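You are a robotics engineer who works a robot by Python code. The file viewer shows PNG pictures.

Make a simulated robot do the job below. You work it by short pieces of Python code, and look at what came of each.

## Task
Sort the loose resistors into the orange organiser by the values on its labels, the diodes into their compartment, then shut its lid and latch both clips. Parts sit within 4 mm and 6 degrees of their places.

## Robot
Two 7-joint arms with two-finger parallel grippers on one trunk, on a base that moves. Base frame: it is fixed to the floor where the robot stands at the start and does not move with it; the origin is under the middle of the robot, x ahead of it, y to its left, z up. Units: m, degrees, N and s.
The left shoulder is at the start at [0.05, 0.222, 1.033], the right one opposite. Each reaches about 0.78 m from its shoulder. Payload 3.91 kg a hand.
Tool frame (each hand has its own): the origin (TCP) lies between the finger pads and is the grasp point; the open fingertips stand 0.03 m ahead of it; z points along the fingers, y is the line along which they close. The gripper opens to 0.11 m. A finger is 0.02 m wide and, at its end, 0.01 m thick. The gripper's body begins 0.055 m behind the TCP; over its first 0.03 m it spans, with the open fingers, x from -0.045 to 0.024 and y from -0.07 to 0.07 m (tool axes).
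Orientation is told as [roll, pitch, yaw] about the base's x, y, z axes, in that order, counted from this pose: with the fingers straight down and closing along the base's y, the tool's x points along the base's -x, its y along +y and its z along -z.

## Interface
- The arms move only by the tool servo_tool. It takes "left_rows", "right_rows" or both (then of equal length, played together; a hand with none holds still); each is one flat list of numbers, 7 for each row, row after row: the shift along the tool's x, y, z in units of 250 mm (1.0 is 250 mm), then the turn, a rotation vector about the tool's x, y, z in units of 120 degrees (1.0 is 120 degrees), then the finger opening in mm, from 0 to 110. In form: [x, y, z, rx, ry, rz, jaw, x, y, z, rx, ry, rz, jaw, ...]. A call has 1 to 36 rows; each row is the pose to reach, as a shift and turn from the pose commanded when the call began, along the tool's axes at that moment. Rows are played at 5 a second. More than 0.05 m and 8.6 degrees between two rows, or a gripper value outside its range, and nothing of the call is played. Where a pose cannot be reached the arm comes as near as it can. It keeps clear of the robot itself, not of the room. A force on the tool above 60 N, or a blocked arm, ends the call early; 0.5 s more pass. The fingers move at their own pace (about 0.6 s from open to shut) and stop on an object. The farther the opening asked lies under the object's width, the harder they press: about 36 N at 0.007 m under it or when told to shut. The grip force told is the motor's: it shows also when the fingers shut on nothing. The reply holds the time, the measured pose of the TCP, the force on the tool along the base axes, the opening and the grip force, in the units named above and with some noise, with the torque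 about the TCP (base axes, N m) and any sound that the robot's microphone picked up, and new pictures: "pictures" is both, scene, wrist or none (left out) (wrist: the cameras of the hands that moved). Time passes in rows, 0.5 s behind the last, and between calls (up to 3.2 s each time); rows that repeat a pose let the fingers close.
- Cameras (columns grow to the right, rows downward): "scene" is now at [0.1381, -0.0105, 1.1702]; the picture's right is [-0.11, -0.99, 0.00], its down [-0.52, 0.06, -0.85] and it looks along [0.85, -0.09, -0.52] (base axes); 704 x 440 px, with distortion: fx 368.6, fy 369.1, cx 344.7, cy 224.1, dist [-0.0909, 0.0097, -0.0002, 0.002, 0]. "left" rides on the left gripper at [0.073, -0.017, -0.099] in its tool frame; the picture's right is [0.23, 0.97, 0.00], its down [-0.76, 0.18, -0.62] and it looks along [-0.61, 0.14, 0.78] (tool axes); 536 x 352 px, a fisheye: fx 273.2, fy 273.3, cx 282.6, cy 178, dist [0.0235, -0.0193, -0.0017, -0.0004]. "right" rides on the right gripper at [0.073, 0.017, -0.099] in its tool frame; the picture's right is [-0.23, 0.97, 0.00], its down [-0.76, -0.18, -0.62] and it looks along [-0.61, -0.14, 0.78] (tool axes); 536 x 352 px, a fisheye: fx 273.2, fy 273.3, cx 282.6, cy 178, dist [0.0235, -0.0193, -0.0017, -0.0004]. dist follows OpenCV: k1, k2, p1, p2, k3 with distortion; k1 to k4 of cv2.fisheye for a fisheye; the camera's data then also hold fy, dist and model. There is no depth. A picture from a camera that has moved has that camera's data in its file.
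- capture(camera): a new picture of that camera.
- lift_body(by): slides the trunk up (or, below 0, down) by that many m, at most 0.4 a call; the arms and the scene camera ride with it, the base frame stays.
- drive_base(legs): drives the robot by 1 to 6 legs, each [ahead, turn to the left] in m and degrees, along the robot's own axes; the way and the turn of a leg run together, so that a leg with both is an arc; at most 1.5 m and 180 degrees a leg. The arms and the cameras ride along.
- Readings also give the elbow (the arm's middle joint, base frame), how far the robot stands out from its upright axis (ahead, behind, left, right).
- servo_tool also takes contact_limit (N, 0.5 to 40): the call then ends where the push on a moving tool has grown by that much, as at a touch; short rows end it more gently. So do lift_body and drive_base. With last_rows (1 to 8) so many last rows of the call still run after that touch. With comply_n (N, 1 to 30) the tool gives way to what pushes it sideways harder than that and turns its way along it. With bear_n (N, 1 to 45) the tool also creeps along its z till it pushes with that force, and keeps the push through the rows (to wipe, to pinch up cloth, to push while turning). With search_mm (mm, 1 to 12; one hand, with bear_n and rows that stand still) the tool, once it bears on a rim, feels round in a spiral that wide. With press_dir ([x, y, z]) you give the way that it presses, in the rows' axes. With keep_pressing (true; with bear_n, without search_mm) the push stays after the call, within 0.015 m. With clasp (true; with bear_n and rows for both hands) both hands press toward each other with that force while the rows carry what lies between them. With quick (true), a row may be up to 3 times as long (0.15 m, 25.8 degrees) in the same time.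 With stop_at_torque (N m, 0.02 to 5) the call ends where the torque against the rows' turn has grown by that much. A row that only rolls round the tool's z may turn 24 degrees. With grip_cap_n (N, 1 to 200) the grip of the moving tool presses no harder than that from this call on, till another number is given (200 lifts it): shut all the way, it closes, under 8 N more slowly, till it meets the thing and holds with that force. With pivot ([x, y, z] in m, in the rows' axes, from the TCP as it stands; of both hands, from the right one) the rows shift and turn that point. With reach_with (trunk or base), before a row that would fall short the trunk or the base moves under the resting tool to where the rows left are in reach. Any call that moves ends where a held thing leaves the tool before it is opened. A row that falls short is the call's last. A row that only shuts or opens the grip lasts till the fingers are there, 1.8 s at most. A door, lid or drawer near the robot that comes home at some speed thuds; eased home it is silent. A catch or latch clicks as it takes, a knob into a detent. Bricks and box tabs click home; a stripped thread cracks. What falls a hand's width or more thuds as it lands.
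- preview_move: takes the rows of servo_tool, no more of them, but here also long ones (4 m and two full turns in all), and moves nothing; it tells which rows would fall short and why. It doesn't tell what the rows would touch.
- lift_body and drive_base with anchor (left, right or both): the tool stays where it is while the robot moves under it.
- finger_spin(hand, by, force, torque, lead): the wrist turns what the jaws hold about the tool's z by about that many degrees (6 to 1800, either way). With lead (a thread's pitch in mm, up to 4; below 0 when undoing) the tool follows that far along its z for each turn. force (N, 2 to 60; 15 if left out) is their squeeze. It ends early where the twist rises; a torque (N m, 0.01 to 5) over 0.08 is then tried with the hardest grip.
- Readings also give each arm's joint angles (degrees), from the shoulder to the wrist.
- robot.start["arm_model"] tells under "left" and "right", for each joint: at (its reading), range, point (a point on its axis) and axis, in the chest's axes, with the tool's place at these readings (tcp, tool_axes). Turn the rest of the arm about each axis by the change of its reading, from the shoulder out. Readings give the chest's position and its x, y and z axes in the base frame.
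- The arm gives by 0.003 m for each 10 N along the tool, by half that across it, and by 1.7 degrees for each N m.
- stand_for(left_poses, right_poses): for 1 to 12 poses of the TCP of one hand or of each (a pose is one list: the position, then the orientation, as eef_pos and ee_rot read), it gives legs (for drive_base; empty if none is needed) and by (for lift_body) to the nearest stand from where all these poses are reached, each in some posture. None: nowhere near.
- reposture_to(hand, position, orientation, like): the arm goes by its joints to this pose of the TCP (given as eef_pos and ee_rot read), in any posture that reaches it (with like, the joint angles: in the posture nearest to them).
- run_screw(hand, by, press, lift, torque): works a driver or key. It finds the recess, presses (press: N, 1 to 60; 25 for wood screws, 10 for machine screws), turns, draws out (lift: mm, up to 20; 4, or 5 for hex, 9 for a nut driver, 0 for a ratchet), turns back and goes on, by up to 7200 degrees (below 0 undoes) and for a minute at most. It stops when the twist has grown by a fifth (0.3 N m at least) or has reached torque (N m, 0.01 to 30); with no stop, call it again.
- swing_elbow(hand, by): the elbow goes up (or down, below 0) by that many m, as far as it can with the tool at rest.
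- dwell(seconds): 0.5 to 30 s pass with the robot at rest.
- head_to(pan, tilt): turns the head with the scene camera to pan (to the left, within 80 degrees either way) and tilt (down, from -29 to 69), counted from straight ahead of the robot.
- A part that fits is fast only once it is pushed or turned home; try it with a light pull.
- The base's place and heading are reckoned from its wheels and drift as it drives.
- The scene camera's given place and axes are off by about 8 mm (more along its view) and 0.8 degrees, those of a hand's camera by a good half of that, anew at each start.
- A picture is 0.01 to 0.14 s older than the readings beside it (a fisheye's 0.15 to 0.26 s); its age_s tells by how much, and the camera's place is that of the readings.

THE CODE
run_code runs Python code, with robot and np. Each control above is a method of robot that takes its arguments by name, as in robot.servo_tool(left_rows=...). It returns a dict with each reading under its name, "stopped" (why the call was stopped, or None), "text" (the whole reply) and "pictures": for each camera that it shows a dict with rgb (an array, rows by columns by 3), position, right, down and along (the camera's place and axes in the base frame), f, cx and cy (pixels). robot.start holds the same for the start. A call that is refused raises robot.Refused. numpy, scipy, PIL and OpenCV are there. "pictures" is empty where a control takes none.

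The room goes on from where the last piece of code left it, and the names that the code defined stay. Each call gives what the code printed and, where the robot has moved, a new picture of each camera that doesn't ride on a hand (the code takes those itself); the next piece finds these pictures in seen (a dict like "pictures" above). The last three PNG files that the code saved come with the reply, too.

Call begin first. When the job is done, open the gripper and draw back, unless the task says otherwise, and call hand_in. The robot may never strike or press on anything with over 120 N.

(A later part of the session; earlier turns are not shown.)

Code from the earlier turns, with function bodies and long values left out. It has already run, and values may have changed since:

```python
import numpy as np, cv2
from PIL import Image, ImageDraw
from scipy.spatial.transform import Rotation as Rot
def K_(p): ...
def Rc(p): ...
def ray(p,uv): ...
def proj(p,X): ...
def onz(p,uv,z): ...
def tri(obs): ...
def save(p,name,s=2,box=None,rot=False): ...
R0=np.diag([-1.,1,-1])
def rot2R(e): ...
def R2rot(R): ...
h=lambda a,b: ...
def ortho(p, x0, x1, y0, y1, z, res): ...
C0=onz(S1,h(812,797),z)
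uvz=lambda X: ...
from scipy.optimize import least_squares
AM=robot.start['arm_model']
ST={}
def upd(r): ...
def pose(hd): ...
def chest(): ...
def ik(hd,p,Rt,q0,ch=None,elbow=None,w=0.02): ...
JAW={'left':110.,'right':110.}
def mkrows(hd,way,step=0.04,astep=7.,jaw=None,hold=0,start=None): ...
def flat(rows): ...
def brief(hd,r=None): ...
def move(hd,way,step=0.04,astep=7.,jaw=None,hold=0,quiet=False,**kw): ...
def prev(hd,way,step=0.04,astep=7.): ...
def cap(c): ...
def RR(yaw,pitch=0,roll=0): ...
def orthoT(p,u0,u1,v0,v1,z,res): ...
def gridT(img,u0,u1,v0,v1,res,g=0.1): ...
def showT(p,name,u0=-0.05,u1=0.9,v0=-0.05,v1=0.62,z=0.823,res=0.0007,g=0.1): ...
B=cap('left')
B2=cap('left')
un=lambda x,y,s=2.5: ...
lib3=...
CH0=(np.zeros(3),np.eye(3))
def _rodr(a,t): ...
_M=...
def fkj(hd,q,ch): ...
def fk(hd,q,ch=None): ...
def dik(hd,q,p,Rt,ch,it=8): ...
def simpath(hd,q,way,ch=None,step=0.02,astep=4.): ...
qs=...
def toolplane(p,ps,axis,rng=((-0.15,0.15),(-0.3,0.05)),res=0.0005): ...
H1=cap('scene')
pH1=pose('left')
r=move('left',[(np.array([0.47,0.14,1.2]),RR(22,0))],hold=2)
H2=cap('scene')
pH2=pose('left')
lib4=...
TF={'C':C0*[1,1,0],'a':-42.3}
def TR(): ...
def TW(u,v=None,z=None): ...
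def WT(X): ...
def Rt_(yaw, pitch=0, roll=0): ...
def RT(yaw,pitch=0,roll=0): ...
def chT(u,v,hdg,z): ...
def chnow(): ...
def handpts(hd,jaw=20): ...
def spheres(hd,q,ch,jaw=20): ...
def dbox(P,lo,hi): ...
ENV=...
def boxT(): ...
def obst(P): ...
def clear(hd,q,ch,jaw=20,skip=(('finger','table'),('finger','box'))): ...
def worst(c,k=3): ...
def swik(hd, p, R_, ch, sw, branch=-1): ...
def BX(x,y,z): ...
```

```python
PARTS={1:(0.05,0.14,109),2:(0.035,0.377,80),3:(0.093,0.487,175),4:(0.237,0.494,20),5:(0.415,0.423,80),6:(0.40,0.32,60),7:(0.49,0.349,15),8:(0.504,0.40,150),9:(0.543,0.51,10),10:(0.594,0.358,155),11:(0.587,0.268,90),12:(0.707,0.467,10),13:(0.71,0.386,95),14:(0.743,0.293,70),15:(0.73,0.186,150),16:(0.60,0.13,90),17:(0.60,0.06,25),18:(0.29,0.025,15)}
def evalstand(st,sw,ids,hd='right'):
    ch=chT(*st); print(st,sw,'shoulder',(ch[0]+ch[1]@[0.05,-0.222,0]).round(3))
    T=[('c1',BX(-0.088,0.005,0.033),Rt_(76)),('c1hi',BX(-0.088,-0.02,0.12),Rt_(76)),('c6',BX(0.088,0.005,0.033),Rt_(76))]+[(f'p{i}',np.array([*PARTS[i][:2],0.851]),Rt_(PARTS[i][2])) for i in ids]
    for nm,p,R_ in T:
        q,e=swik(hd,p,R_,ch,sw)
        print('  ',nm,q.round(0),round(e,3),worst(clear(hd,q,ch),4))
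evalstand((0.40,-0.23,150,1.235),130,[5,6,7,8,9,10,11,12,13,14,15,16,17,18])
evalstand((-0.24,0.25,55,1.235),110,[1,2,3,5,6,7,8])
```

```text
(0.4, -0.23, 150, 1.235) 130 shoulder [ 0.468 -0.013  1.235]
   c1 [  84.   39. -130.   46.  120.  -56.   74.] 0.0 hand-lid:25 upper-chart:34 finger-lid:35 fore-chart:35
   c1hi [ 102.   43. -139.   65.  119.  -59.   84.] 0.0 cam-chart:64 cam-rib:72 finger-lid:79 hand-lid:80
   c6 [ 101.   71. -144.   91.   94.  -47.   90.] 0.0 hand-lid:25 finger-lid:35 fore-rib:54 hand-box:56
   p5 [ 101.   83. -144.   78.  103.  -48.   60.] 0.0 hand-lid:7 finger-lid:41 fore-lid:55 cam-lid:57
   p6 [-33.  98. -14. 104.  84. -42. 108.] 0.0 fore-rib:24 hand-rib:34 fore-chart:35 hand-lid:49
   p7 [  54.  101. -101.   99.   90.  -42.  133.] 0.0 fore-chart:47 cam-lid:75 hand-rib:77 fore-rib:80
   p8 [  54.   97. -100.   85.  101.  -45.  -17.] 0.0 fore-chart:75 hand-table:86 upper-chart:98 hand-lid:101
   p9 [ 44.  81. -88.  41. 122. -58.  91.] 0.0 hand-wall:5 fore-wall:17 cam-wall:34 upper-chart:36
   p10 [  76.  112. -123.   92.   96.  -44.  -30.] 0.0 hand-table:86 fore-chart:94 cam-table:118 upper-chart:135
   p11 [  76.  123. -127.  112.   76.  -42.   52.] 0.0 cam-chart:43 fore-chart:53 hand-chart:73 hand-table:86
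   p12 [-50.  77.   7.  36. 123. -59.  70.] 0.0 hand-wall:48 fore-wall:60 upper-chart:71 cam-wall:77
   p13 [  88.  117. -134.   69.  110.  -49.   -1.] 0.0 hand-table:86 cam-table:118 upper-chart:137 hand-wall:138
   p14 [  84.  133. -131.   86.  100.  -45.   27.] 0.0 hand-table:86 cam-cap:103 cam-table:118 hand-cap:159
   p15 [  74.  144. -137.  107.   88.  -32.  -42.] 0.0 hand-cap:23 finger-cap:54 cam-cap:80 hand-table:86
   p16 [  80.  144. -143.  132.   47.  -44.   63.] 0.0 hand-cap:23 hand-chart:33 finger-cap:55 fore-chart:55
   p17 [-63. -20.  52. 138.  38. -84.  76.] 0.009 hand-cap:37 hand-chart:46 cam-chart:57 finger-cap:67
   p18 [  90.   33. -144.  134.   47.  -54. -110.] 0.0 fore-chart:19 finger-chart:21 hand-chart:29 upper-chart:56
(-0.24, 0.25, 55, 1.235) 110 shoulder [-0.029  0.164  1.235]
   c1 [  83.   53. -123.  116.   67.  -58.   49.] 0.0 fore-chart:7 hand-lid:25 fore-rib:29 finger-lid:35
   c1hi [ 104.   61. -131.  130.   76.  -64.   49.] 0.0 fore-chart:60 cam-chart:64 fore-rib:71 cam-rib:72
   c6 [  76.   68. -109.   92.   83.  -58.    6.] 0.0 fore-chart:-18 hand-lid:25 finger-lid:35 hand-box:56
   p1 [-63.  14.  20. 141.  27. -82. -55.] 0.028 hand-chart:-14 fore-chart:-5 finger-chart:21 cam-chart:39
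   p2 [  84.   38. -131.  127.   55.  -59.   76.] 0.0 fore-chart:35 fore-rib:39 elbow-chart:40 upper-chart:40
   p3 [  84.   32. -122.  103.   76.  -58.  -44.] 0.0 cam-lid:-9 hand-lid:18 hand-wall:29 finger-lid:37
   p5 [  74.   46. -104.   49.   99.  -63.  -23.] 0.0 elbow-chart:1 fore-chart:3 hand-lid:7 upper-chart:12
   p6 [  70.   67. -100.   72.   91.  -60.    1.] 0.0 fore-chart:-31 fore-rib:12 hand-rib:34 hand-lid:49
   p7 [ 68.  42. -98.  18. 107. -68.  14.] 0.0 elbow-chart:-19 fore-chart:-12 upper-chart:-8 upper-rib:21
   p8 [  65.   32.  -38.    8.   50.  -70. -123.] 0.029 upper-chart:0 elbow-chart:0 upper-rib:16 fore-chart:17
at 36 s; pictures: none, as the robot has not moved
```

```python
r=move('left',[(np.array([0.33,0.17,1.24]),RR(10,-10))],jaw=20,hold=0)
upd(robot.head_to(pan=0,tilt=40))
r=upd(robot.drive_base(legs=[[0,-94],[0.55,0],[0,52],[0.40,0],[0,90]]))
print(r['text'])
print(chnow())
F1=r['pictures']['scene']; showT(F1,'o1.png')
```

```text
t=37.7 left p=[0.3326, 0.1692, 1.2426] rot=[0.0, -10.1, 10.1] F=[0.6, 0.2, 0.9] gap=0.02 gf=0.2 q=[121.3, 48.5, -82.3, 121.3, -65.6, 104.0, -93.7] el=[0.2301, 0.4322, 1.3474] chz=1.2348 
   > left joints allow a turn about the tool's z of: [80.0, -290.0]
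time: 54.5
left_eef_pos: [0.3457, -0.461, 1.2432]
left_ee_rot: [0.1, -9.8, 57.0]
left_force: [0.5, 0.3, 0.4]
left_torque: [-0.02, -0.03, 0.01]
left_finger_gap: 0.02
left_gripper_force: 0.0
left_joint angles: [121.1, 48.4, -82.1, 121.1, -65.4, 104.2, -93.6]
left_elbow: [0.087, -0.3569, 1.3472]
right_eef_pos: [0.5464, -0.6655, 1.2673]
right_ee_rot: [0.1, -0.1, 46.8]
right_force: [-0.3, 0.0, 0.2]
right_torque: [0.01, -0.02, 0.07]
right_finger_gap: 0.1099
right_gripper_force: 0.0
right_joint angles: [109.0, 33.5, -65.4, 110.4, -60.2, 115.2, -92.6]
right_elbow: [0.7127, -0.8592, 1.3279]
trunk travel left (down, up): [-0.477, 0.006]
robot x, y, heading: [0.2452, -0.8197, 46.8]
stands out: [0.37, 0.293, 0.493, 0.439]
chest position: [0.2442, -0.8202, 1.2344]
chest axes: [[0.6831, 0.7303, 0.0], [-0.7303, 0.6831, 0.0002], [0.0001, -0.0001, 1.0]]
head pan, tilt: [0.1, 39.9]
(array([ 0.43  , -0.5515,  1.2344]), array([[ 0.0137, -0.9999,  0.0001],
       [ 0.9999,  0.0137, -0.    ],
       [ 0.    ,  0.0002,  1.    ]]))
at 55 s; pictures: scene, o1.png
```

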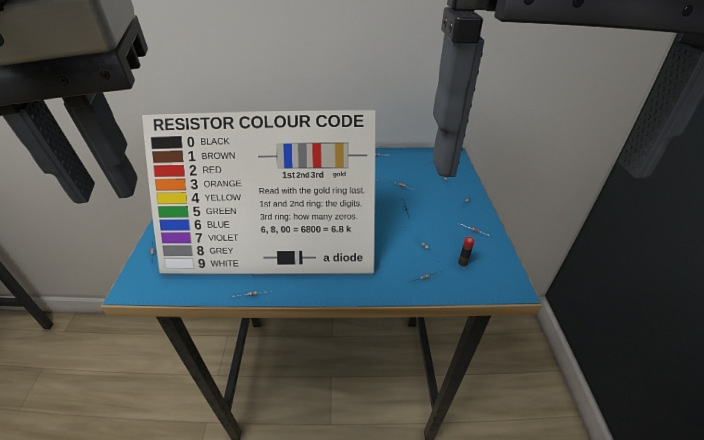

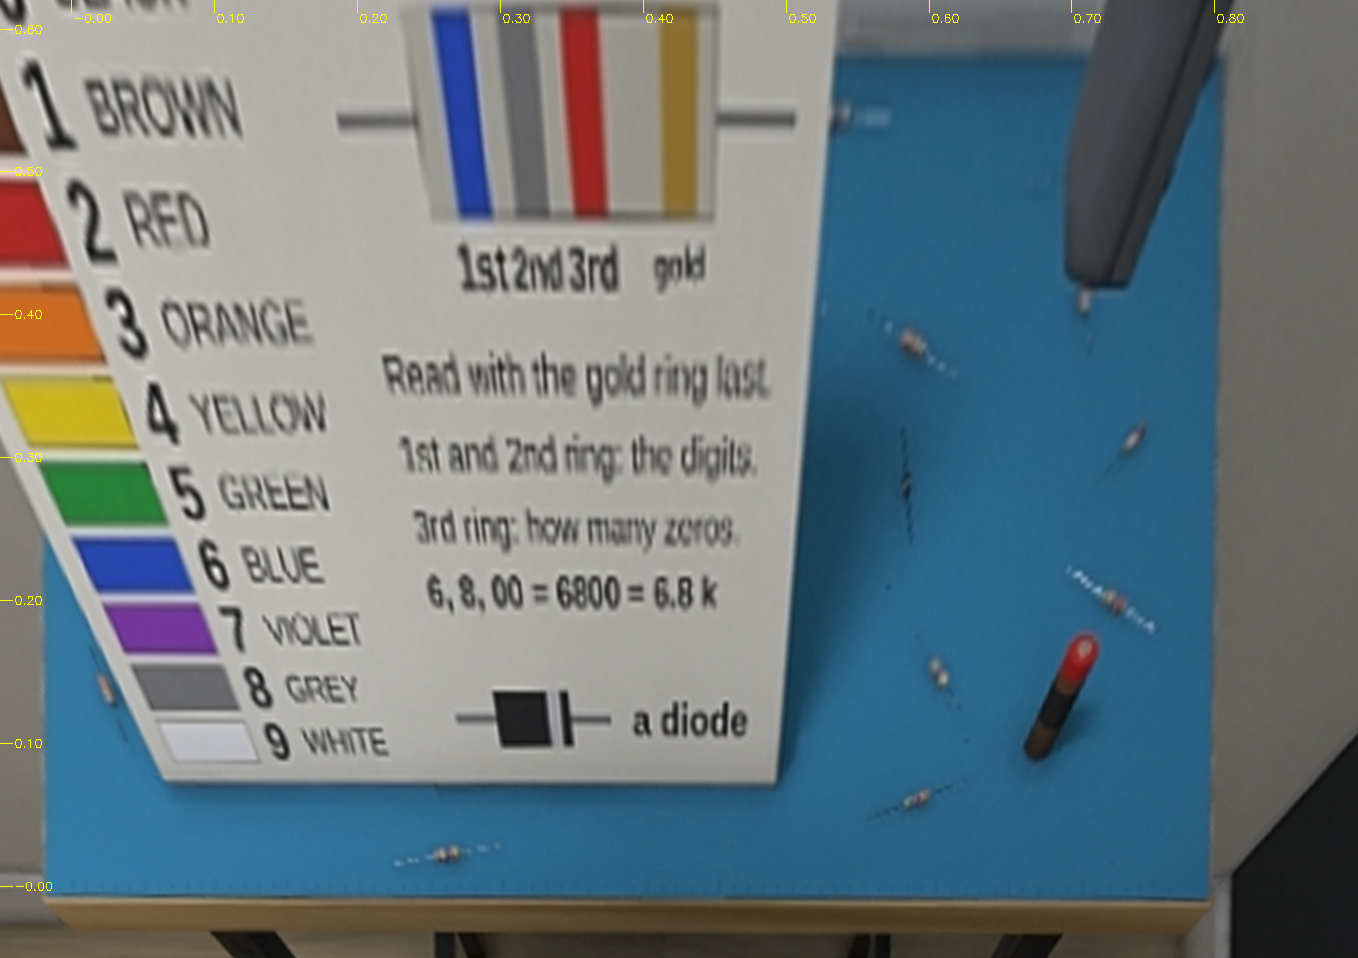

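```python
for uv in [(712,552),(742,505),(690,705),(727,450),(640,503)]:
    d=ray(B2,un(*uv))
    print(uv,[ (B2['position']+d*(x-B2['position'][0])/d[0]).round(3) for x in (-0.05,-0.02,0.0,0.03)])
for uv in [(405,333),(465,548),(535,632),(570,740)]:
    d=ray(B,un(*uv))
    print(uv,[ (B['position']+d*(z-B['position'][2])/d[2]).round(3) for z in (0.9,0.85,0.7,0.1)])
print(tri([(B,un(465,548)),(B2,un(688,705))]))
```

```text
(712, 552) [array([-0.05 ,  0.165,  0.844]), array([-0.02 ,  0.176,  0.863]), array([0.   , 0.183, 0.876]), array([0.03 , 0.194, 0.895])]
(742, 505) [array([-0.05 ,  0.182,  0.894]), array([-0.02 ,  0.192,  0.909]), array([0.   , 0.198, 0.92 ]), array([0.03 , 0.208, 0.936])]
(690, 705) [array([-0.05 ,  0.175,  0.676]), array([-0.02 ,  0.185,  0.706]), array([0.   , 0.192, 0.726]), array([0.03 , 0.202, 0.757])]
(727, 450) [array([-0.05 ,  0.162,  0.933]), array([-0.02 ,  0.173,  0.947]), array([0.   , 0.18 , 0.955]), array([0.03 , 0.191, 0.968])]
(640, 503) [array([-0.05 ,  0.094,  0.863]), array([-0.02 ,  0.11 ,  0.881]), array([0.   , 0.12 , 0.892]), array([0.03 , 0.135, 0.91 ])]
(405, 333) [array([-0.042,  0.171,  0.9  ]), array([-0.102,  0.163,  0.85 ]), array([-0.28 ,  0.138,  0.7  ]), array([-0.994,  0.038,  0.1  ])]
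(465, 548) [array([0.159, 0.191, 0.9  ]), array([0.128, 0.186, 0.85 ]), array([0.037, 0.169, 0.7  ]), array([-0.33 ,  0.103,  0.1  ])]
(535, 632) [array([0.222, 0.22 , 0.9  ]), array([0.201, 0.218, 0.85 ]), array([0.136, 0.214, 0.7  ]), array([-0.122,  0.197,  0.1  ])]
(570, 740) [array([0.286, 0.223, 0.9  ]), array([0.273, 0.222, 0.85 ]), array([0.236, 0.219, 0.7  ]), array([0.088, 0.206, 0.1  ])]
(array([0.0785, 0.1959, 0.7898]), [20.8, 20.8])
at 55 s; pictures: none, as the robot has not moved
```

```python
r=upd(robot.drive_base(legs=[[0.29,0]]))
print(r['stopped'],chnow()[0])
F2=r['pictures']['scene']; showT(F2,'o1.png')
for k,(a,b) in {}.items(): pass
```

```text
None [ 0.4345 -0.2615  1.2349]
at 56 s; pictures: scene, o1.png
```

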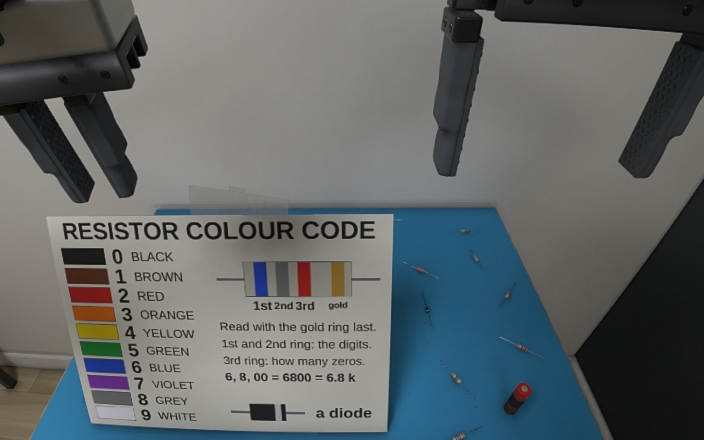

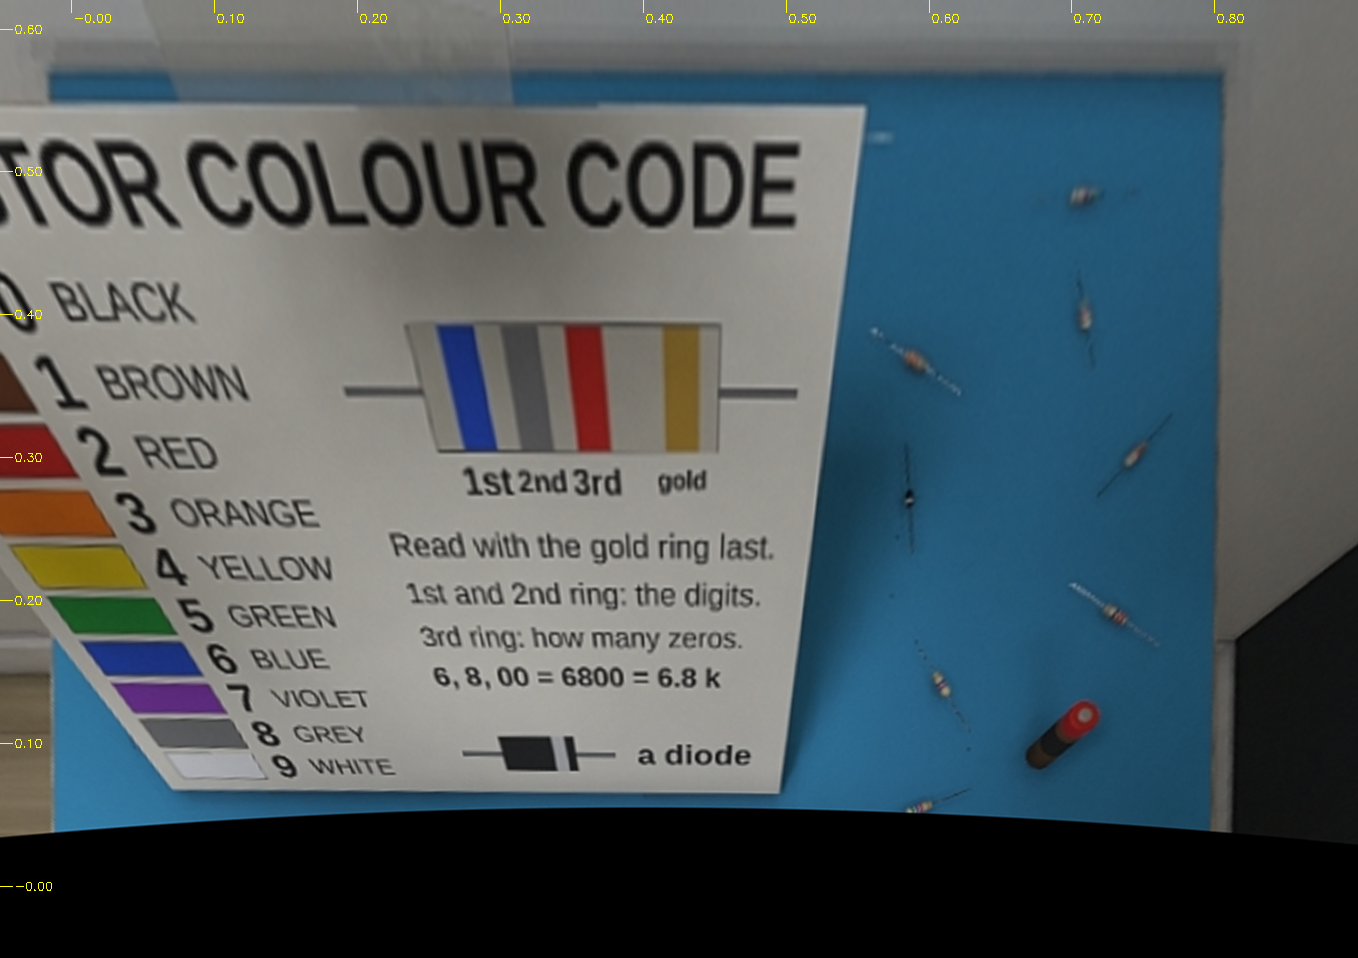

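```python
r=upd(robot.head_to(pan=-8,tilt=55)); F3=r['pictures']['scene']; showT(F3,'o1.png')
r=upd(robot.drive_base(legs=[[0,72]]))
print(r['text']); print(chnow())
```

```text
time: 61.1
left_eef_pos: [0.1245, -0.4123, 1.2422]
left_ee_rot: [0.1, -9.8, 130.8]
left_force: [0.1, 0.1, 0.0]
left_torque: [-0.03, -0.02, -0.01]
left_finger_gap: 0.02
left_gripper_force: 0.1
left_joint angles: [121.0, 48.4, -82.1, 121.1, -65.5, 104.2, -93.6]
left_elbow: [-0.0474, -0.6336, 1.3438]
right_eef_pos: [0.3764, -0.2755, 1.269]
right_ee_rot: [0.1, 0.0, 120.7]
right_force: [0.0, 0.4, 0.0]
right_torque: [0.03, 0.02, 0.0]
right_finger_gap: 0.1099
right_gripper_force: 0.1
right_joint angles: [109.0, 33.4, -65.4, 110.4, -60.3, 115.2, -92.7]
right_elbow: [0.6116, -0.1737, 1.3281]
trunk travel left (down, up): [-0.477, 0.006]
robot x, y, heading: [0.4412, -0.6071, 120.7]
stands out: [0.37, 0.293, 0.494, 0.439]
chest position: [0.4414, -0.6096, 1.2346]
chest axes: [[-0.5114, 0.8593, 0.0], [-0.8593, -0.5114, 0.0001], [0.0001, 0.0, 1.0]]
head pan, tilt: [-8.1, 55.0]
(array([ 0.4341, -0.263 ,  1.2346]), array([[-0.9566, -0.2914,  0.0001],
       [ 0.2914, -0.9566,  0.0001],
       [ 0.    ,  0.0001,  1.    ]]))
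at 61 s; pictures: scene, o1.png
```

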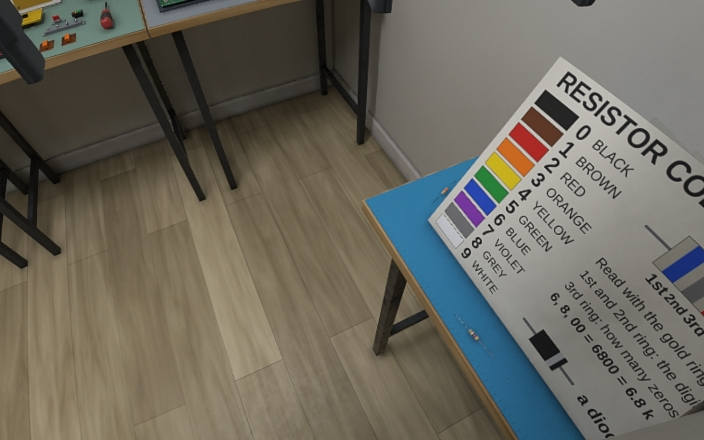

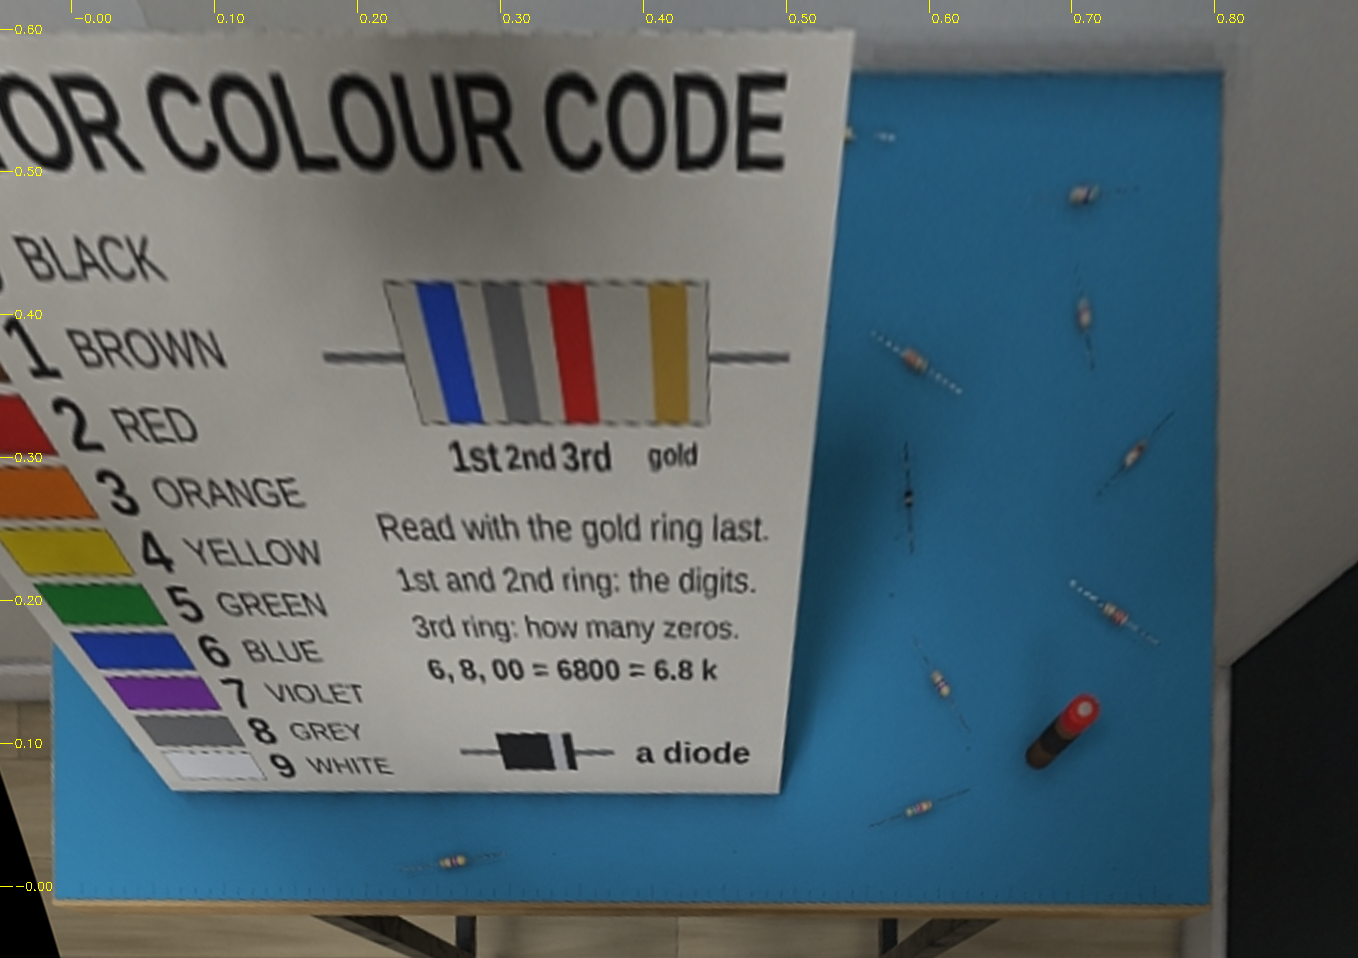

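```python
lib5=r'''
def qnow(hd='right'): return np.array(ST[hd+'_joint angles'],float)
def poseT(hd='right'):
    p,R_=pose(hd); return WT(p),TR().T@R_
def ypr(R_): return Rot.from_matrix(R_@R0.T).as_euler('ZYX',degrees=True)
def swivel(hd,q,ch):
    p,R_,pts=fk(hd,q,ch); sg=1 if hd=='left' else -1
    d=pts[5]-pts[1]; d/=np.linalg.norm(d); dn=np.array([0,0,-1.]); dn=dn-d*(dn@d); dn/=np.linalg.norm(dn); out=sg*np.cross(d,dn)
    e=pts[3]-pts[1]; return np.degrees(np.arctan2(e@out,e@dn))
def check(way,hd='right',q=None,ch=None,jaw=None,skip=(('finger','table'),('finger','box')),verbose=True):
    ch=chnow() if ch is None else ch; q=qnow(hd) if q is None else q
    o=simpath(hd,q,way,ch); W={}
    for qq,e in o:
        for k,v in clear(hd,qq,ch,JAW[hd] if jaw is None else jaw,skip).items(): W[k]=min(W.get(k,9),v)
    Q=np.array([a for a,_ in o]); lo,hi=_M[hd][5].T
    marg=np.minimum(Q-lo,hi-Q).min(0); err=max(e for _,e in o)
    if verbose: print(f'  sim q={Q[-1].round(0)} sw={swivel(hd,Q[-1],ch):.0f} err={err:.4f} limit J{marg.argmin()+1}:{marg.min():.0f} | {worst(W,4)}')
    return Q[-1],err,min(W.values()),marg.min(),W
def go(way,hd='right',minc=0.012,skip=(('finger','table'),('finger','box')),verbose=True,**kw):
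    q,err,c,m,W=check(way,hd,jaw=max(JAW[hd],kw.get('jaw') or 0) if kw.get('jaw') is None else kw['jaw'],skip=skip,verbose=verbose)
    if err>0.004 or c<minc: raise RuntimeError(f'unsafe path err={err:.4f} {worst(W,4)} q={q.round(0)}')
    wb=[(TW(w[0]),None if (len(w)<2 or w[1] is None) else TR()@w[1]) for w in way]
    r=move(hd,wb,quiet=True,**kw)
    if verbose: tb(hd,r)
    return r
def tb(hd='right',r=None):
    p,R_=poseT(hd); ch=chnow()
    print(f"  t={ST['time']} T={p.round(4)} ypr={ypr(R_).round(1)} F={(np.array(ST[hd+'_force'])@TR()).round(1)} gap={ST[hd+'_finger_gap']} gf={ST[hd+'_gripper_force']} q={qnow(hd).round(0)} sw={swivel(hd,qnow(hd),ch):.0f} chz={ch[0][2]:.3f}",('STOP '+str(r['stopped'])) if r and r['stopped'] else '')
    if r:
        for l in r['text'].split('\n'):
            if not any(l.startswith(k) for k in ('time','left_','right_','trunk travel','robot x','stands out','chest','head pan','left joints allow','right joints allow')): print('   >',l)
A3=lambda *a:np.array(a,float)
'''
open('lib5.py','w').write(lib5); exec(lib5)
ENV.update(ch_u=(0.07,0.51),ch_t=(0.218,1.105))
tb()
check([(A3(0.25,0.2,1.22),Rt_(130)),(A3(0.40,0.36,1.2),Rt_(90))]);
check([(A3(0.25,0.2,1.22),Rt_(160)),(A3(0.40,0.36,1.2),Rt_(180))]);
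```

```text
t=61.1 T=[ 0.1612 -0.0596  1.269 ] ypr=[163.    0.    0.1] F=[-0.3  0.3  0. ] gap=0.1099 gf=0.1 q=[109.  33. -65. 110. -60. 115. -93.] sw=82 chz=1.235 
  sim q=[  77.  110.  -53.   94.  -83.  115. -120.] sw=75 err=0.0763 limit J6:0 | upper-chart:60 elbow-chart:65 finger-chart:82 fore-chart:89
  sim q=[  87.  108.  -58.   93.  -86.  115. -172.] sw=69 err=0.1501 limit J6:0 | upper-chart:60 elbow-chart:66 finger-chart:83 fore-chart:89
at 61 s; pictures: none, as the robot has not moved
```

```python
r=upd(robot.swing_elbow(hand='right',by=0.12)); tb('right',r); print(WT(ST['right_elbow']))
check([(A3(0.25,0.2,1.2),Rt_(130)),(A3(0.40,0.36,1.17),Rt_(90))]);
```

```text
t=62.7 T=[ 0.1614 -0.06    1.2693] ypr=[163.1   0.    0.1] F=[1.2 0.  0.4] gap=0.1099 gf=0.1 q=[ 148.   34. -112.  110.  -42.   89. -114.] sw=122 chz=1.235 
[0.3559 0.1531 1.4494]
  sim q=[  95.  110.  -69.   97.  -88.  115. -120.] sw=71 err=0.0743 limit J6:0 | upper-chart:41 elbow-chart:44 finger-chart:66 fore-chart:67
at 63 s; pictures: scene
```

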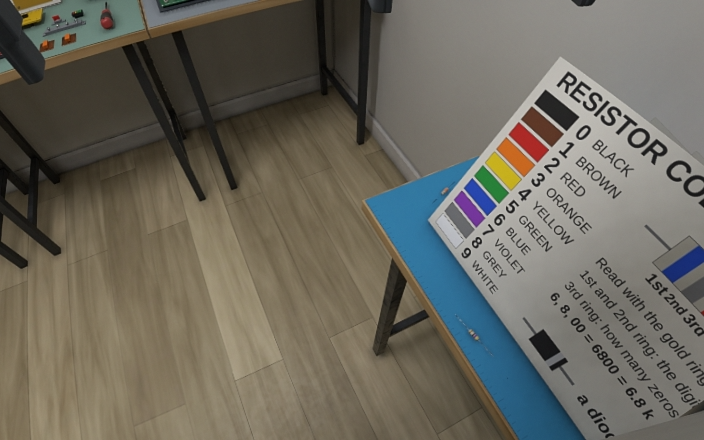

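```python
lib6=r'''
def solveq(p,R_,sw,hd='right',ch=None,q0=None):
    ch=chnow() if ch is None else ch; sg=1 if hd=='left' else -1
    sh=ch[0]+ch[1]@np.array([0.05,sg*0.2222,0]); wr=p-0.19*R_[:,2]
    d=wr-sh; L=np.linalg.norm(d); d/=L
    dn=np.array([0,0,-1.]); dn=dn-d*(dn@d); dn/=np.linalg.norm(dn); out=sg*np.cross(d,dn)
    a=(0.298**2-0.289**2+L*L)/(2*L); hh=np.sqrt(max(0.298**2-a*a,1e-4))
    el=sh+a*d+hh*(np.cos(np.radians(sw))*dn+np.sin(np.radians(sw))*out)
    lo,hi=_M[hd][5].T; q0=qnow(hd) if q0 is None else np.array(q0,float)
    def f(q):
        a_,b_,pts=fk(hd,q,ch)
        return np.r_[(a_-p)*100,Rot.from_matrix(R_.T@b_).as_rotvec()*20,(pts[3]-el)*4,(q[0]-100)*0.002]
    l2=lo+4;h2=hi-4;l2[5]=5;l2[0]=40
    best=None
    for j7 in (q0[6],0,-120,120):
        qq=q0.copy(); qq[6]=j7
        s=least_squares(f,np.clip(qq,l2+.1,h2-.1),bounds=(l2,h2),max_nfev=80)
        if best is None or s.cost<best.cost: best=s
        if s.cost<0.02: break
    q,e=dik(hd,best.x,p,R_,ch)
    return q,e
def checkj(qa,qb,hd='right',ch=None,skip=(),verbose=True):
    ch=chnow() if ch is None else ch; W={}; zmin=9
    for s in np.linspace(0,1,max(3,int(np.abs(qb-qa).max()/3))):
        q=qa+(qb-qa)*s; zmin=min(zmin,fk(hd,q,ch)[0][2])
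        for k,v in clear(hd,q,ch,JAW[hd],skip).items(): W[k]=min(W.get(k,9),v)
    if verbose: print(f'  simj q={qb.round(0)} sw={swivel(hd,qb,ch):.0f} zmin={zmin:.3f} | {worst(W,4)}')
    return min(W.values())
def repos(p,R_,sw,hd='right',minc=0.04,q=None):
    if q is None:
        q,e=solveq(p,R_,sw,hd); assert e<0.003,e
    c=checkj(qnow(hd),q,hd); assert c>minc,c
    r=upd(robot.reposture_to(hand=hd,position=[float(x) for x in TW(p)],orientation=[float(x) for x in R2rot(TR()@R_)],like=[float(x) for x in q]))
    tb(hd,r); return r
'''
open('lib6.py','w').write(lib6); exec(lib6)
for p,R_ in [(A3(0.33,0.30,1.18),Rt_(90)),(A3(0.40,0.33,1.18),Rt_(90,0))]:
  for sw in (120,140):
    q,e=solveq(p,R_,sw); print(e); checkj(qnow(),q)
```

```text
6.461989929486206e-07
  simj q=[  40.  119.  -34.  107.  -66.   93. -107.] sw=102 zmin=1.145 | finger-chart:-4 finger-rib:57 upper-chart:62 elbow-chart:68
1.723979878981205e-06
  simj q=[  40.  119.  -34.  107.  -66.   93. -107.] sw=102 zmin=1.145 | finger-chart:-4 finger-rib:58 upper-chart:62 elbow-chart:69
4.143577704125944e-08
  simj q=[  40.  133.  -47.  104.  -59.   84. -125.] sw=114 zmin=1.120 | finger-chart:-8 finger-rib:43 hand-chart:48 upper-chart:62
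2.3497262796622424e-07
  simj q=[  40.  133.  -47.  104.  -59.   84. -125.] sw=114 zmin=1.120 | finger-chart:-8 finger-rib:43 hand-chart:48 upper-chart:62
at 63 s; pictures: none, as the robot has not moved
```

```python
JAW['right']=40.
w1=[(A3(0.20,0.15,1.24),Rt_(130,-15)),(A3(0.25,0.33,1.2),Rt_(100,-20)),(A3(0.25,0.35,1.12),Rt_(90,0))]
q,*_=check(w1)
q2,*_=check([(A3(0.42,0.36,1.08),Rt_(90,0))],q=q)
q3,*_=check([(A3(0.62,0.30,1.08),Rt_(90,0))],q=q2)
q3,*_=check([(A3(0.42,0.36,0.95),Rt_(90,0)),(A3(0.6,0.36,0.9),Rt_(90,0)),(A3(0.7,0.38,0.851),Rt_(90,0))],q=q2)
q3,*_=check([(A3(0.42,0.36,0.95),Rt_(90,0)),(BX(0.09,-0.01,0.1),Rt_(76,0)),(BX(-0.09,-0.01,0.1),Rt_(76,0)),(BX(-0.09,0.005,0.033),Rt_(76,0))],q=q2)
```

```text
sim q=[ 157.   88. -145.   90.  -88.  102. -106.] sw=82 err=0.0000 limit J3:2 | upper-chart:67 elbow-chart:74 finger-chart:85 fore-chart:96
  sim q=[ 129.  119. -102.  102. -104.  115. -125.] sw=61 err=0.0154 limit J6:0 | elbow-chart:6 upper-chart:10 fore-chart:22 upper-rib:82
  sim q=[ 111.  147.  -79.  108. -102.  115. -153.] sw=62 err=0.0264 limit J2:0 | fore-chart:47 upper-chart:61 elbow-chart:67 cam-chart:67
  sim q=[ 117.  140. -116.   62. -105.   74. -172.] sw=86 err=0.0205 limit J7:0 | fore-chart:10 cam-rib:17 cam-chart:36 upper-chart:52
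  sim q=[  82.   50. -134.   40.  -51.   56. -114.] sw=137 err=0.0242 limit J3:0 | fore-chart:-21 elbow-chart:11 upper-chart:14 cam-rib:20
at 63 s; pictures: none, as the robot has not moved
```

```python
def solve1(p,R_,j1,ch,hd='right',seeds=None):
    lo,hi=_M[hd][5].T; l2=lo+4;h2=hi-4;l2[5]=5
    def f(q):
        a_,b_,pts=fk(hd,q,ch)
        return np.r_[(a_-p)*100,Rot.from_matrix(R_.T@b_).as_rotvec()*20,(q[0]-j1)*0.02]
    best=None
    for s0 in seeds or [[j1,j2,-125,80,-75,55,j7] for j2 in (60,100) for j7 in (-100,0,100)]:
        s=least_squares(f,np.clip(s0,l2+.1,h2-.1),bounds=(l2,h2),max_nfev=60)
        if best is None or s.cost<best.cost: best=s
        if s.cost<1e-4: break
    return dik(hd,best.x,p,R_,ch)
PARTS.update({9:(0.543,0.52,0),10:(0.59,0.368,145),11:(0.586,0.272,92),12:(0.707,0.482,10),13:(0.708,0.398,100),14:(0.742,0.302,48),15:(0.73,0.19,145),16:(0.607,0.141,120),17:(0.592,0.055,20),18:(0.27,0.018,8)})
def yawsel(a,lo=-60):
    return (a-lo)%180+lo
def evalhub(st,hub,j1,ids):
    ch=chT(*st); q,e=solve1(hub,Rt_(76),j1,ch); print(st,'sh',(ch[0]+ch[1]@[0.05,-0.222,0]).round(3),'hub',q.round(0),round(e,4))
    def one(nm,way):
        qq,err,c,m,W=check(way,q=q,ch=ch,jaw=20,verbose=False)
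        Wa={k:v for k,v in W.items() if k[0] in('upper','elbow','fore')}
        print(f'   {nm} err={err:.3f} lim={m:.0f} q={qq.round(0)} {worst(Wa,1)}')
    for nm,x in(('c1',-0.088),('c6',0.088)): one(nm,[(BX(x,-0.01,0.1),Rt_(76)),(BX(x,0.005,0.033),)])
    for i in ids:
        u,v,a=PARTS[i]; R_=Rt_(yawsel(a))
        way=[(A3(max(0.45,min(u,0.6)),0.36,0.94),R_)] if v<0.3 else []
        one(f'p{i}',way+[(A3(u,v,0.94),R_),(A3(u,v,0.851),)])
ids=[5,6,7,8,9,10,11,12,13,14,15,16]
evalhub((0.434,-0.263,163,1.235),A3(0.38,0.35,0.94),95,ids)
evalhub((0.30,-0.245,135,1.235),A3(0.38,0.35,0.94),95,ids)
```

```text
(0.434, -0.263, 163, 1.235) sh [ 0.451 -0.036  1.235] hub [  95.  111. -113.  100.  -95.   72. -102.] 0.0
   c1 err=0.000 lim=29 q=[  75.   54. -114.   41.  -67.   60. -110.] elbow-chart:6
   c6 err=0.000 lim=19 q=[  89.   89. -128.   87.  -87.   51.  -96.] fore-chart:32
   p5 err=0.000 lim=10 q=[  95.   96. -137.   71.  -75.   51. -127.] fore-chart:39
   p6 err=0.000 lim=15 q=[  95.  107. -132.  100.  -99.   53.  -81.] fore-chart:8
   p7 err=0.000 lim=15 q=[ 101.  122. -132.   93.  -99.   58.  -56.] fore-chart:28
   p8 err=0.000 lim=13 q=[ 105.  116. -134.   78.  -91.   59.  -23.] fore-chart:44
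   p9 err=0.037 lim=0 q=[  21.   69. -143.    2.   34.   71. -102.] elbow-chart:-49
   p10 err=0.000 lim=11 q=[ 105.  132. -127.   82.  -97.   63.  -28.] fore-chart:44
   p11 err=0.017 lim=0 q=[  94.  143. -129.  105. -104.   56. -141.] fore-chart:44
   p12 err=0.092 lim=0 q=[ 140.  110. -147.    6.  -71.   73. -123.] elbow-chart:14
   p13 err=0.067 lim=0 q=[ 111.  132. -125.   54.  -90.   66. -172.] fore-chart:46
   p14 err=0.028 lim=0 q=[  90.  144. -131.   76.  -78.   50. -137.] fore-chart:40
   p15 err=0.048 lim=0 q=[  64.  139. -147.  100.  -53.   16.  -61.] fore-chart:44
   p16 err=0.038 lim=0 q=[  69.  142. -144.  125. -127.   27.   40.] fore-chart:35
(0.3, -0.245, 135, 1.235) sh [ 0.422 -0.053  1.235] hub [  95.   85. -115.   97.  -92.   70. -108.] 0.0
   c1 err=0.000 lim=32 q=[  77.   32. -110.   43.  -78.   64. -112.] elbow-chart:-7
   c6 err=0.000 lim=28 q=[  83.   67. -119.   85.  -90.   55. -102.] fore-chart:13
   p5 err=0.000 lim=28 q=[  80.   71. -119.   66.  -76.   54. -134.] fore-chart:21
   p6 err=0.000 lim=23 q=[  86.   82. -124.   96.  -96.   52.  -89.] fore-chart:-1
   p7 err=0.000 lim=19 q=[  88.   90. -128.   87.  -88.   51.  -64.] fore-chart:19
   p8 err=0.000 lim=22 q=[  84.   83. -125.   71.  -75.   51.  -32.] fore-chart:32
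   p9 err=0.048 lim=17 q=[  65.   61. -126.   19.  -32.   62.  -99.] elbow-chart:-18
   p10 err=0.000 lim=12 q=[  94.   96. -135.   74.  -77.   51.  -37.] fore-chart:41
   p11 err=0.000 lim=14 q=[  96.  115. -132.   99.  -99.   55. -149.] fore-chart:40
   p12 err=0.120 lim=0 q=[  39.   64. -143.    2.   22.   73. -136.] elbow-chart:-16
   p13 err=0.262 lim=0 q=[  68.   82. -140.   36.  -23.   54. -172.] fore-chart:42
   p14 err=0.000 lim=12 q=[ 108.  118. -135.   65.  -86.   61. -144.] fore-chart:34
   p15 err=0.000 lim=3 q=[  99.  140. -127.   91.  -99.   60.  -54.] fore-chart:40
   p16 err=0.004 lim=0 q=[  94.  141. -134.  119. -116.   57.    2.] fore-chart:40
at 63 s; pictures: none, as the robot has not moved
```

```python
ch=chnow(); p,R_=poseT()
for j1 in (105,115,125):
    q,e=solve1(p,Rt_(163,-25),j1,ch,seeds=[qnow()]); print('start',q.round(0),round(e,4))
    w1=[(A3(0.15,0.12,1.22),Rt_(135,-30)),(A3(0.24,0.34,1.19),Rt_(105,-25)),(A3(0.26,0.35,1.10),Rt_(90,0))]
    q1,*_=check(w1,q=q)
    q2,*_=check([(A3(0.40,0.36,1.0),Rt_(90,0))],q=q1)
```

```text
start [113.  36. -64. 126. -76. 111. -88.] 0.0
  sim q=[  92.   92.  -81.   92.  -90.  100. -106.] sw=83 err=0.0000 limit J6:2 | upper-chart:62 elbow-chart:68 finger-chart:70 fore-chart:87
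  sim q=[  85.  115.  -96.  101.  -90.   80. -120.] sw=98 err=0.0000 limit J6:17 | cam-chart:36 cam-rib:44 upper-chart:63 finger-lid:65
start [115.  37. -66. 126. -75. 109. -88.] 0.0
  sim q=[  95.   92.  -84.   92.  -90.  100. -106.] sw=83 err=0.0000 limit J6:4 | upper-chart:62 elbow-chart:68 finger-chart:70 fore-chart:86
  sim q=[  89.  115.  -98.  101.  -91.   81. -120.] sw=96 err=0.0000 limit J6:16 | cam-chart:36 cam-rib:44 upper-chart:62 finger-lid:65
start [125.  39. -77. 126. -72. 101. -91.] 0.0
  sim q=[ 110.   92.  -99.   92.  -90.  101. -106.] sw=82 err=0.0000 limit J6:8 | upper-chart:60 elbow-chart:66 finger-chart:70 fore-chart:85
  sim q=[ 105.  116. -106.  101.  -97.   88. -121.] sw=87 err=0.0000 limit J6:15 | cam-chart:36 cam-rib:44 fore-chart:52 upper-chart:55
at 63 s; pictures: none, as the robot has not moved
```

```python
q,e=solve1(p,Rt_(163,-25),118,ch,seeds=[qnow()])
r=repos(p,Rt_(163,-25),None,q=q)
r=go([(A3(0.15,0.12,1.22),Rt_(135,-30)),(A3(0.24,0.33,1.19),Rt_(105,-25))],jaw=60,hold=1,minc=0.04)
print(WT(ST['right_elbow']))
V1=cap('right'); save(V1,'right.png',2.5,rot=True)
```

```text
simj q=[118.  38. -69. 126. -74. 107. -89.] sw=94 zmin=1.258 | upper-rib:160 upper-chart:164 elbow-chart:183 fore-chart:207
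Traceback (most recent call last):
  File "code27", line 3, in <module>
    r=repos(p,Rt_(163,-25),None,q=q)
Refused: it found no way there; nothing moved
at 63 s; pictures: scene
```

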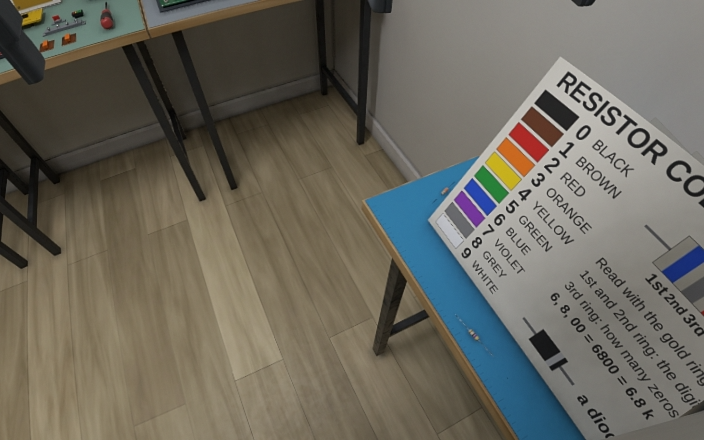

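```python
r=go([(A3(0.12,0.10,1.22),Rt_(138,-30))],jaw=60,hold=0,minc=0.04)
el=WT(ST['right_elbow']); print(el)
r=upd(robot.swing_elbow(hand='right',by=float(1.275-el[2]))); tb('right',r); print(WT(ST['right_elbow']))
check([(A3(0.24,0.33,1.19),Rt_(105,-25))]);
```

```text
sim q=[ 154.   52. -132.  124.  -83.   80.  -94.] sw=115 err=0.0000 limit J3:15 | finger-chart:118 finger-rib:127 upper-rib:171 upper-chart:182
  t=64.4 T=[0.1203 0.1021 1.219 ] ypr=[138.2 -29.9   0.2] F=[-0.5  0.9 -0.3] gap=0.0603 gf=0.2 q=[ 146.   56. -121.  124.  -87.   86.  -94.] sw=107 chz=1.235 
[0.4134 0.2207 1.3782]
  t=66.0 T=[0.1202 0.1016 1.2187] ypr=[137.8 -29.8   0.1] F=[1.1 1.6 0.3] gap=0.0603 gf=0.1 q=[104.  58. -72. 124. -98. 110. -95.] sw=81 chz=1.231 
[0.3631 0.242  1.2807]
  sim q=[ 100.   90.  -74.  110. -107.  108. -110.] sw=74 err=0.0000 limit J6:5 | upper-chart:63 finger-chart:67 elbow-chart:70 fore-chart:93
at 66 s; pictures: scene
```

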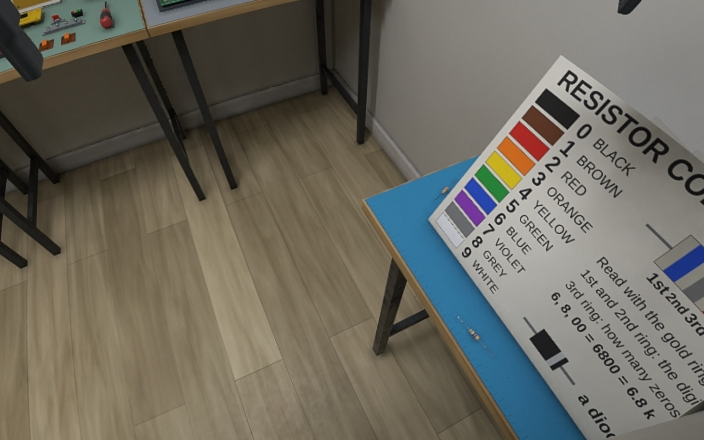

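```python
r=go([(A3(0.2,0.34,1.19),Rt_(105,-25))],jaw=60,hold=1,minc=0.04)
r=go([(A3(0.22,0.36,1.12),Rt_(90,0))],jaw=60,hold=3,minc=0.03)
print(WT(ST['right_elbow']))
V1=cap('right'); save(V1,'right.png',2.5,rot=True)
```

```text
sim q=[  99.   83.  -75.  102. -109.  107. -110.] sw=75 err=0.0000 limit J6:5 | upper-chart:67 finger-chart:68 elbow-chart:76 fore-chart:100
  t=68.0 T=[0.1988 0.3403 1.1916] ypr=[105.2 -25.3   0.3] F=[ 0.7 -0.7  0.7] gap=0.0603 gf=0.1 q=[  99.   83.  -75.  102. -109.  106. -110.] sw=75 chz=1.235 
  sim q=[  92.   83.  -78.   84.  -91.  104. -107.] sw=80 err=0.0000 limit J6:9 | upper-chart:65 elbow-chart:73 fore-chart:95 upper-rib:104
  t=69.8 T=[0.2227 0.3602 1.1203] ypr=[89.9 -0.1 -0.3] F=[-0.  -0.6 -0.4] gap=0.0603 gf=0.1 q=[  91.   83.  -77.   83.  -92.  104. -106.] sw=79 chz=1.235 
[0.4851 0.2621 1.2433]
at 70 s; pictures: scene, right.png
```

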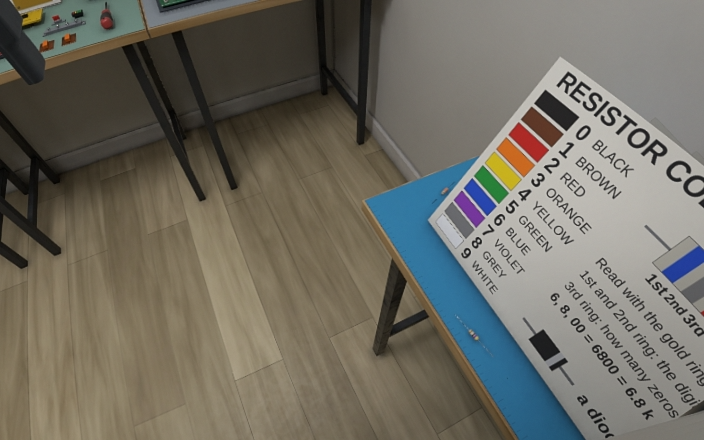

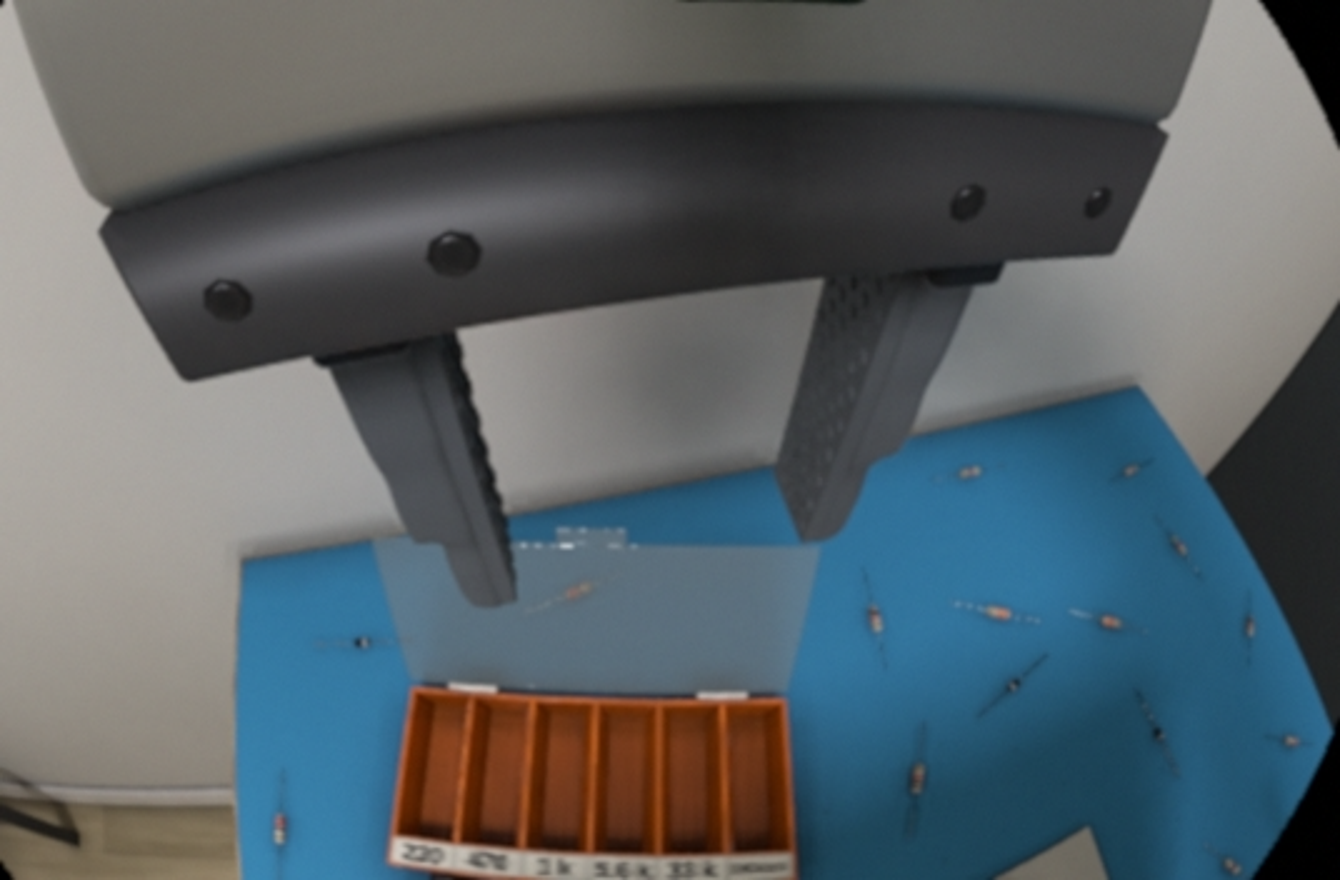

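```python
VIEWS=[]
def snap(hd='right',settle=0.5):
    if settle: upd(robot.dwell(seconds=settle))
    p=dict(cap(hd)); p['tool']=pose(hd); VIEWS.append(p); return p
snap()
for p_,R_ in [(A3(0.23,0.37,1.04),Rt_(78,15)),(A3(0.23,0.355,0.96),Rt_(76,12))]:
    r=go([(p_,R_)],jaw=90,hold=1,minc=0.015); v=snap()
save(VIEWS[-2],'a.png',2.5,rot=True,box=(0,0,536,240)); save(VIEWS[-1],'b.png',2.5,rot=True,box=(0,0,536,240))
```

```text
sim q=[  81.   83.  -82.   71.  -76.   93. -107.] sw=90 err=0.0000 limit J6:13 | upper-chart:55 elbow-chart:62 fore-chart:80 upper-rib:98
  t=71.5 T=[0.2287 0.3708 1.04  ] ypr=[77.6 15.4 -0.1] F=[-0.3 -0.1  0.3] gap=0.0901 gf=0.1 q=[  80.   82.  -81.   70.  -76.   94. -107.] sw=90 chz=1.235 
  sim q=[  72.   83.  -87.   76.  -76.   78. -103.] sw=101 err=0.0000 limit J6:25 | cam-rib:46 upper-chart:46 elbow-chart:52 fore-chart:63
  t=73.0 T=[0.2297 0.3519 0.9605] ypr=[76.1 12.  -0.2] F=[-0.4 -0.6  0.7] gap=0.0901 gf=0.0 q=[  71.   83.  -85.   76.  -77.   78. -103.] sw=100 chz=1.235
at 74 s; pictures: scene, a.png, b.png
```

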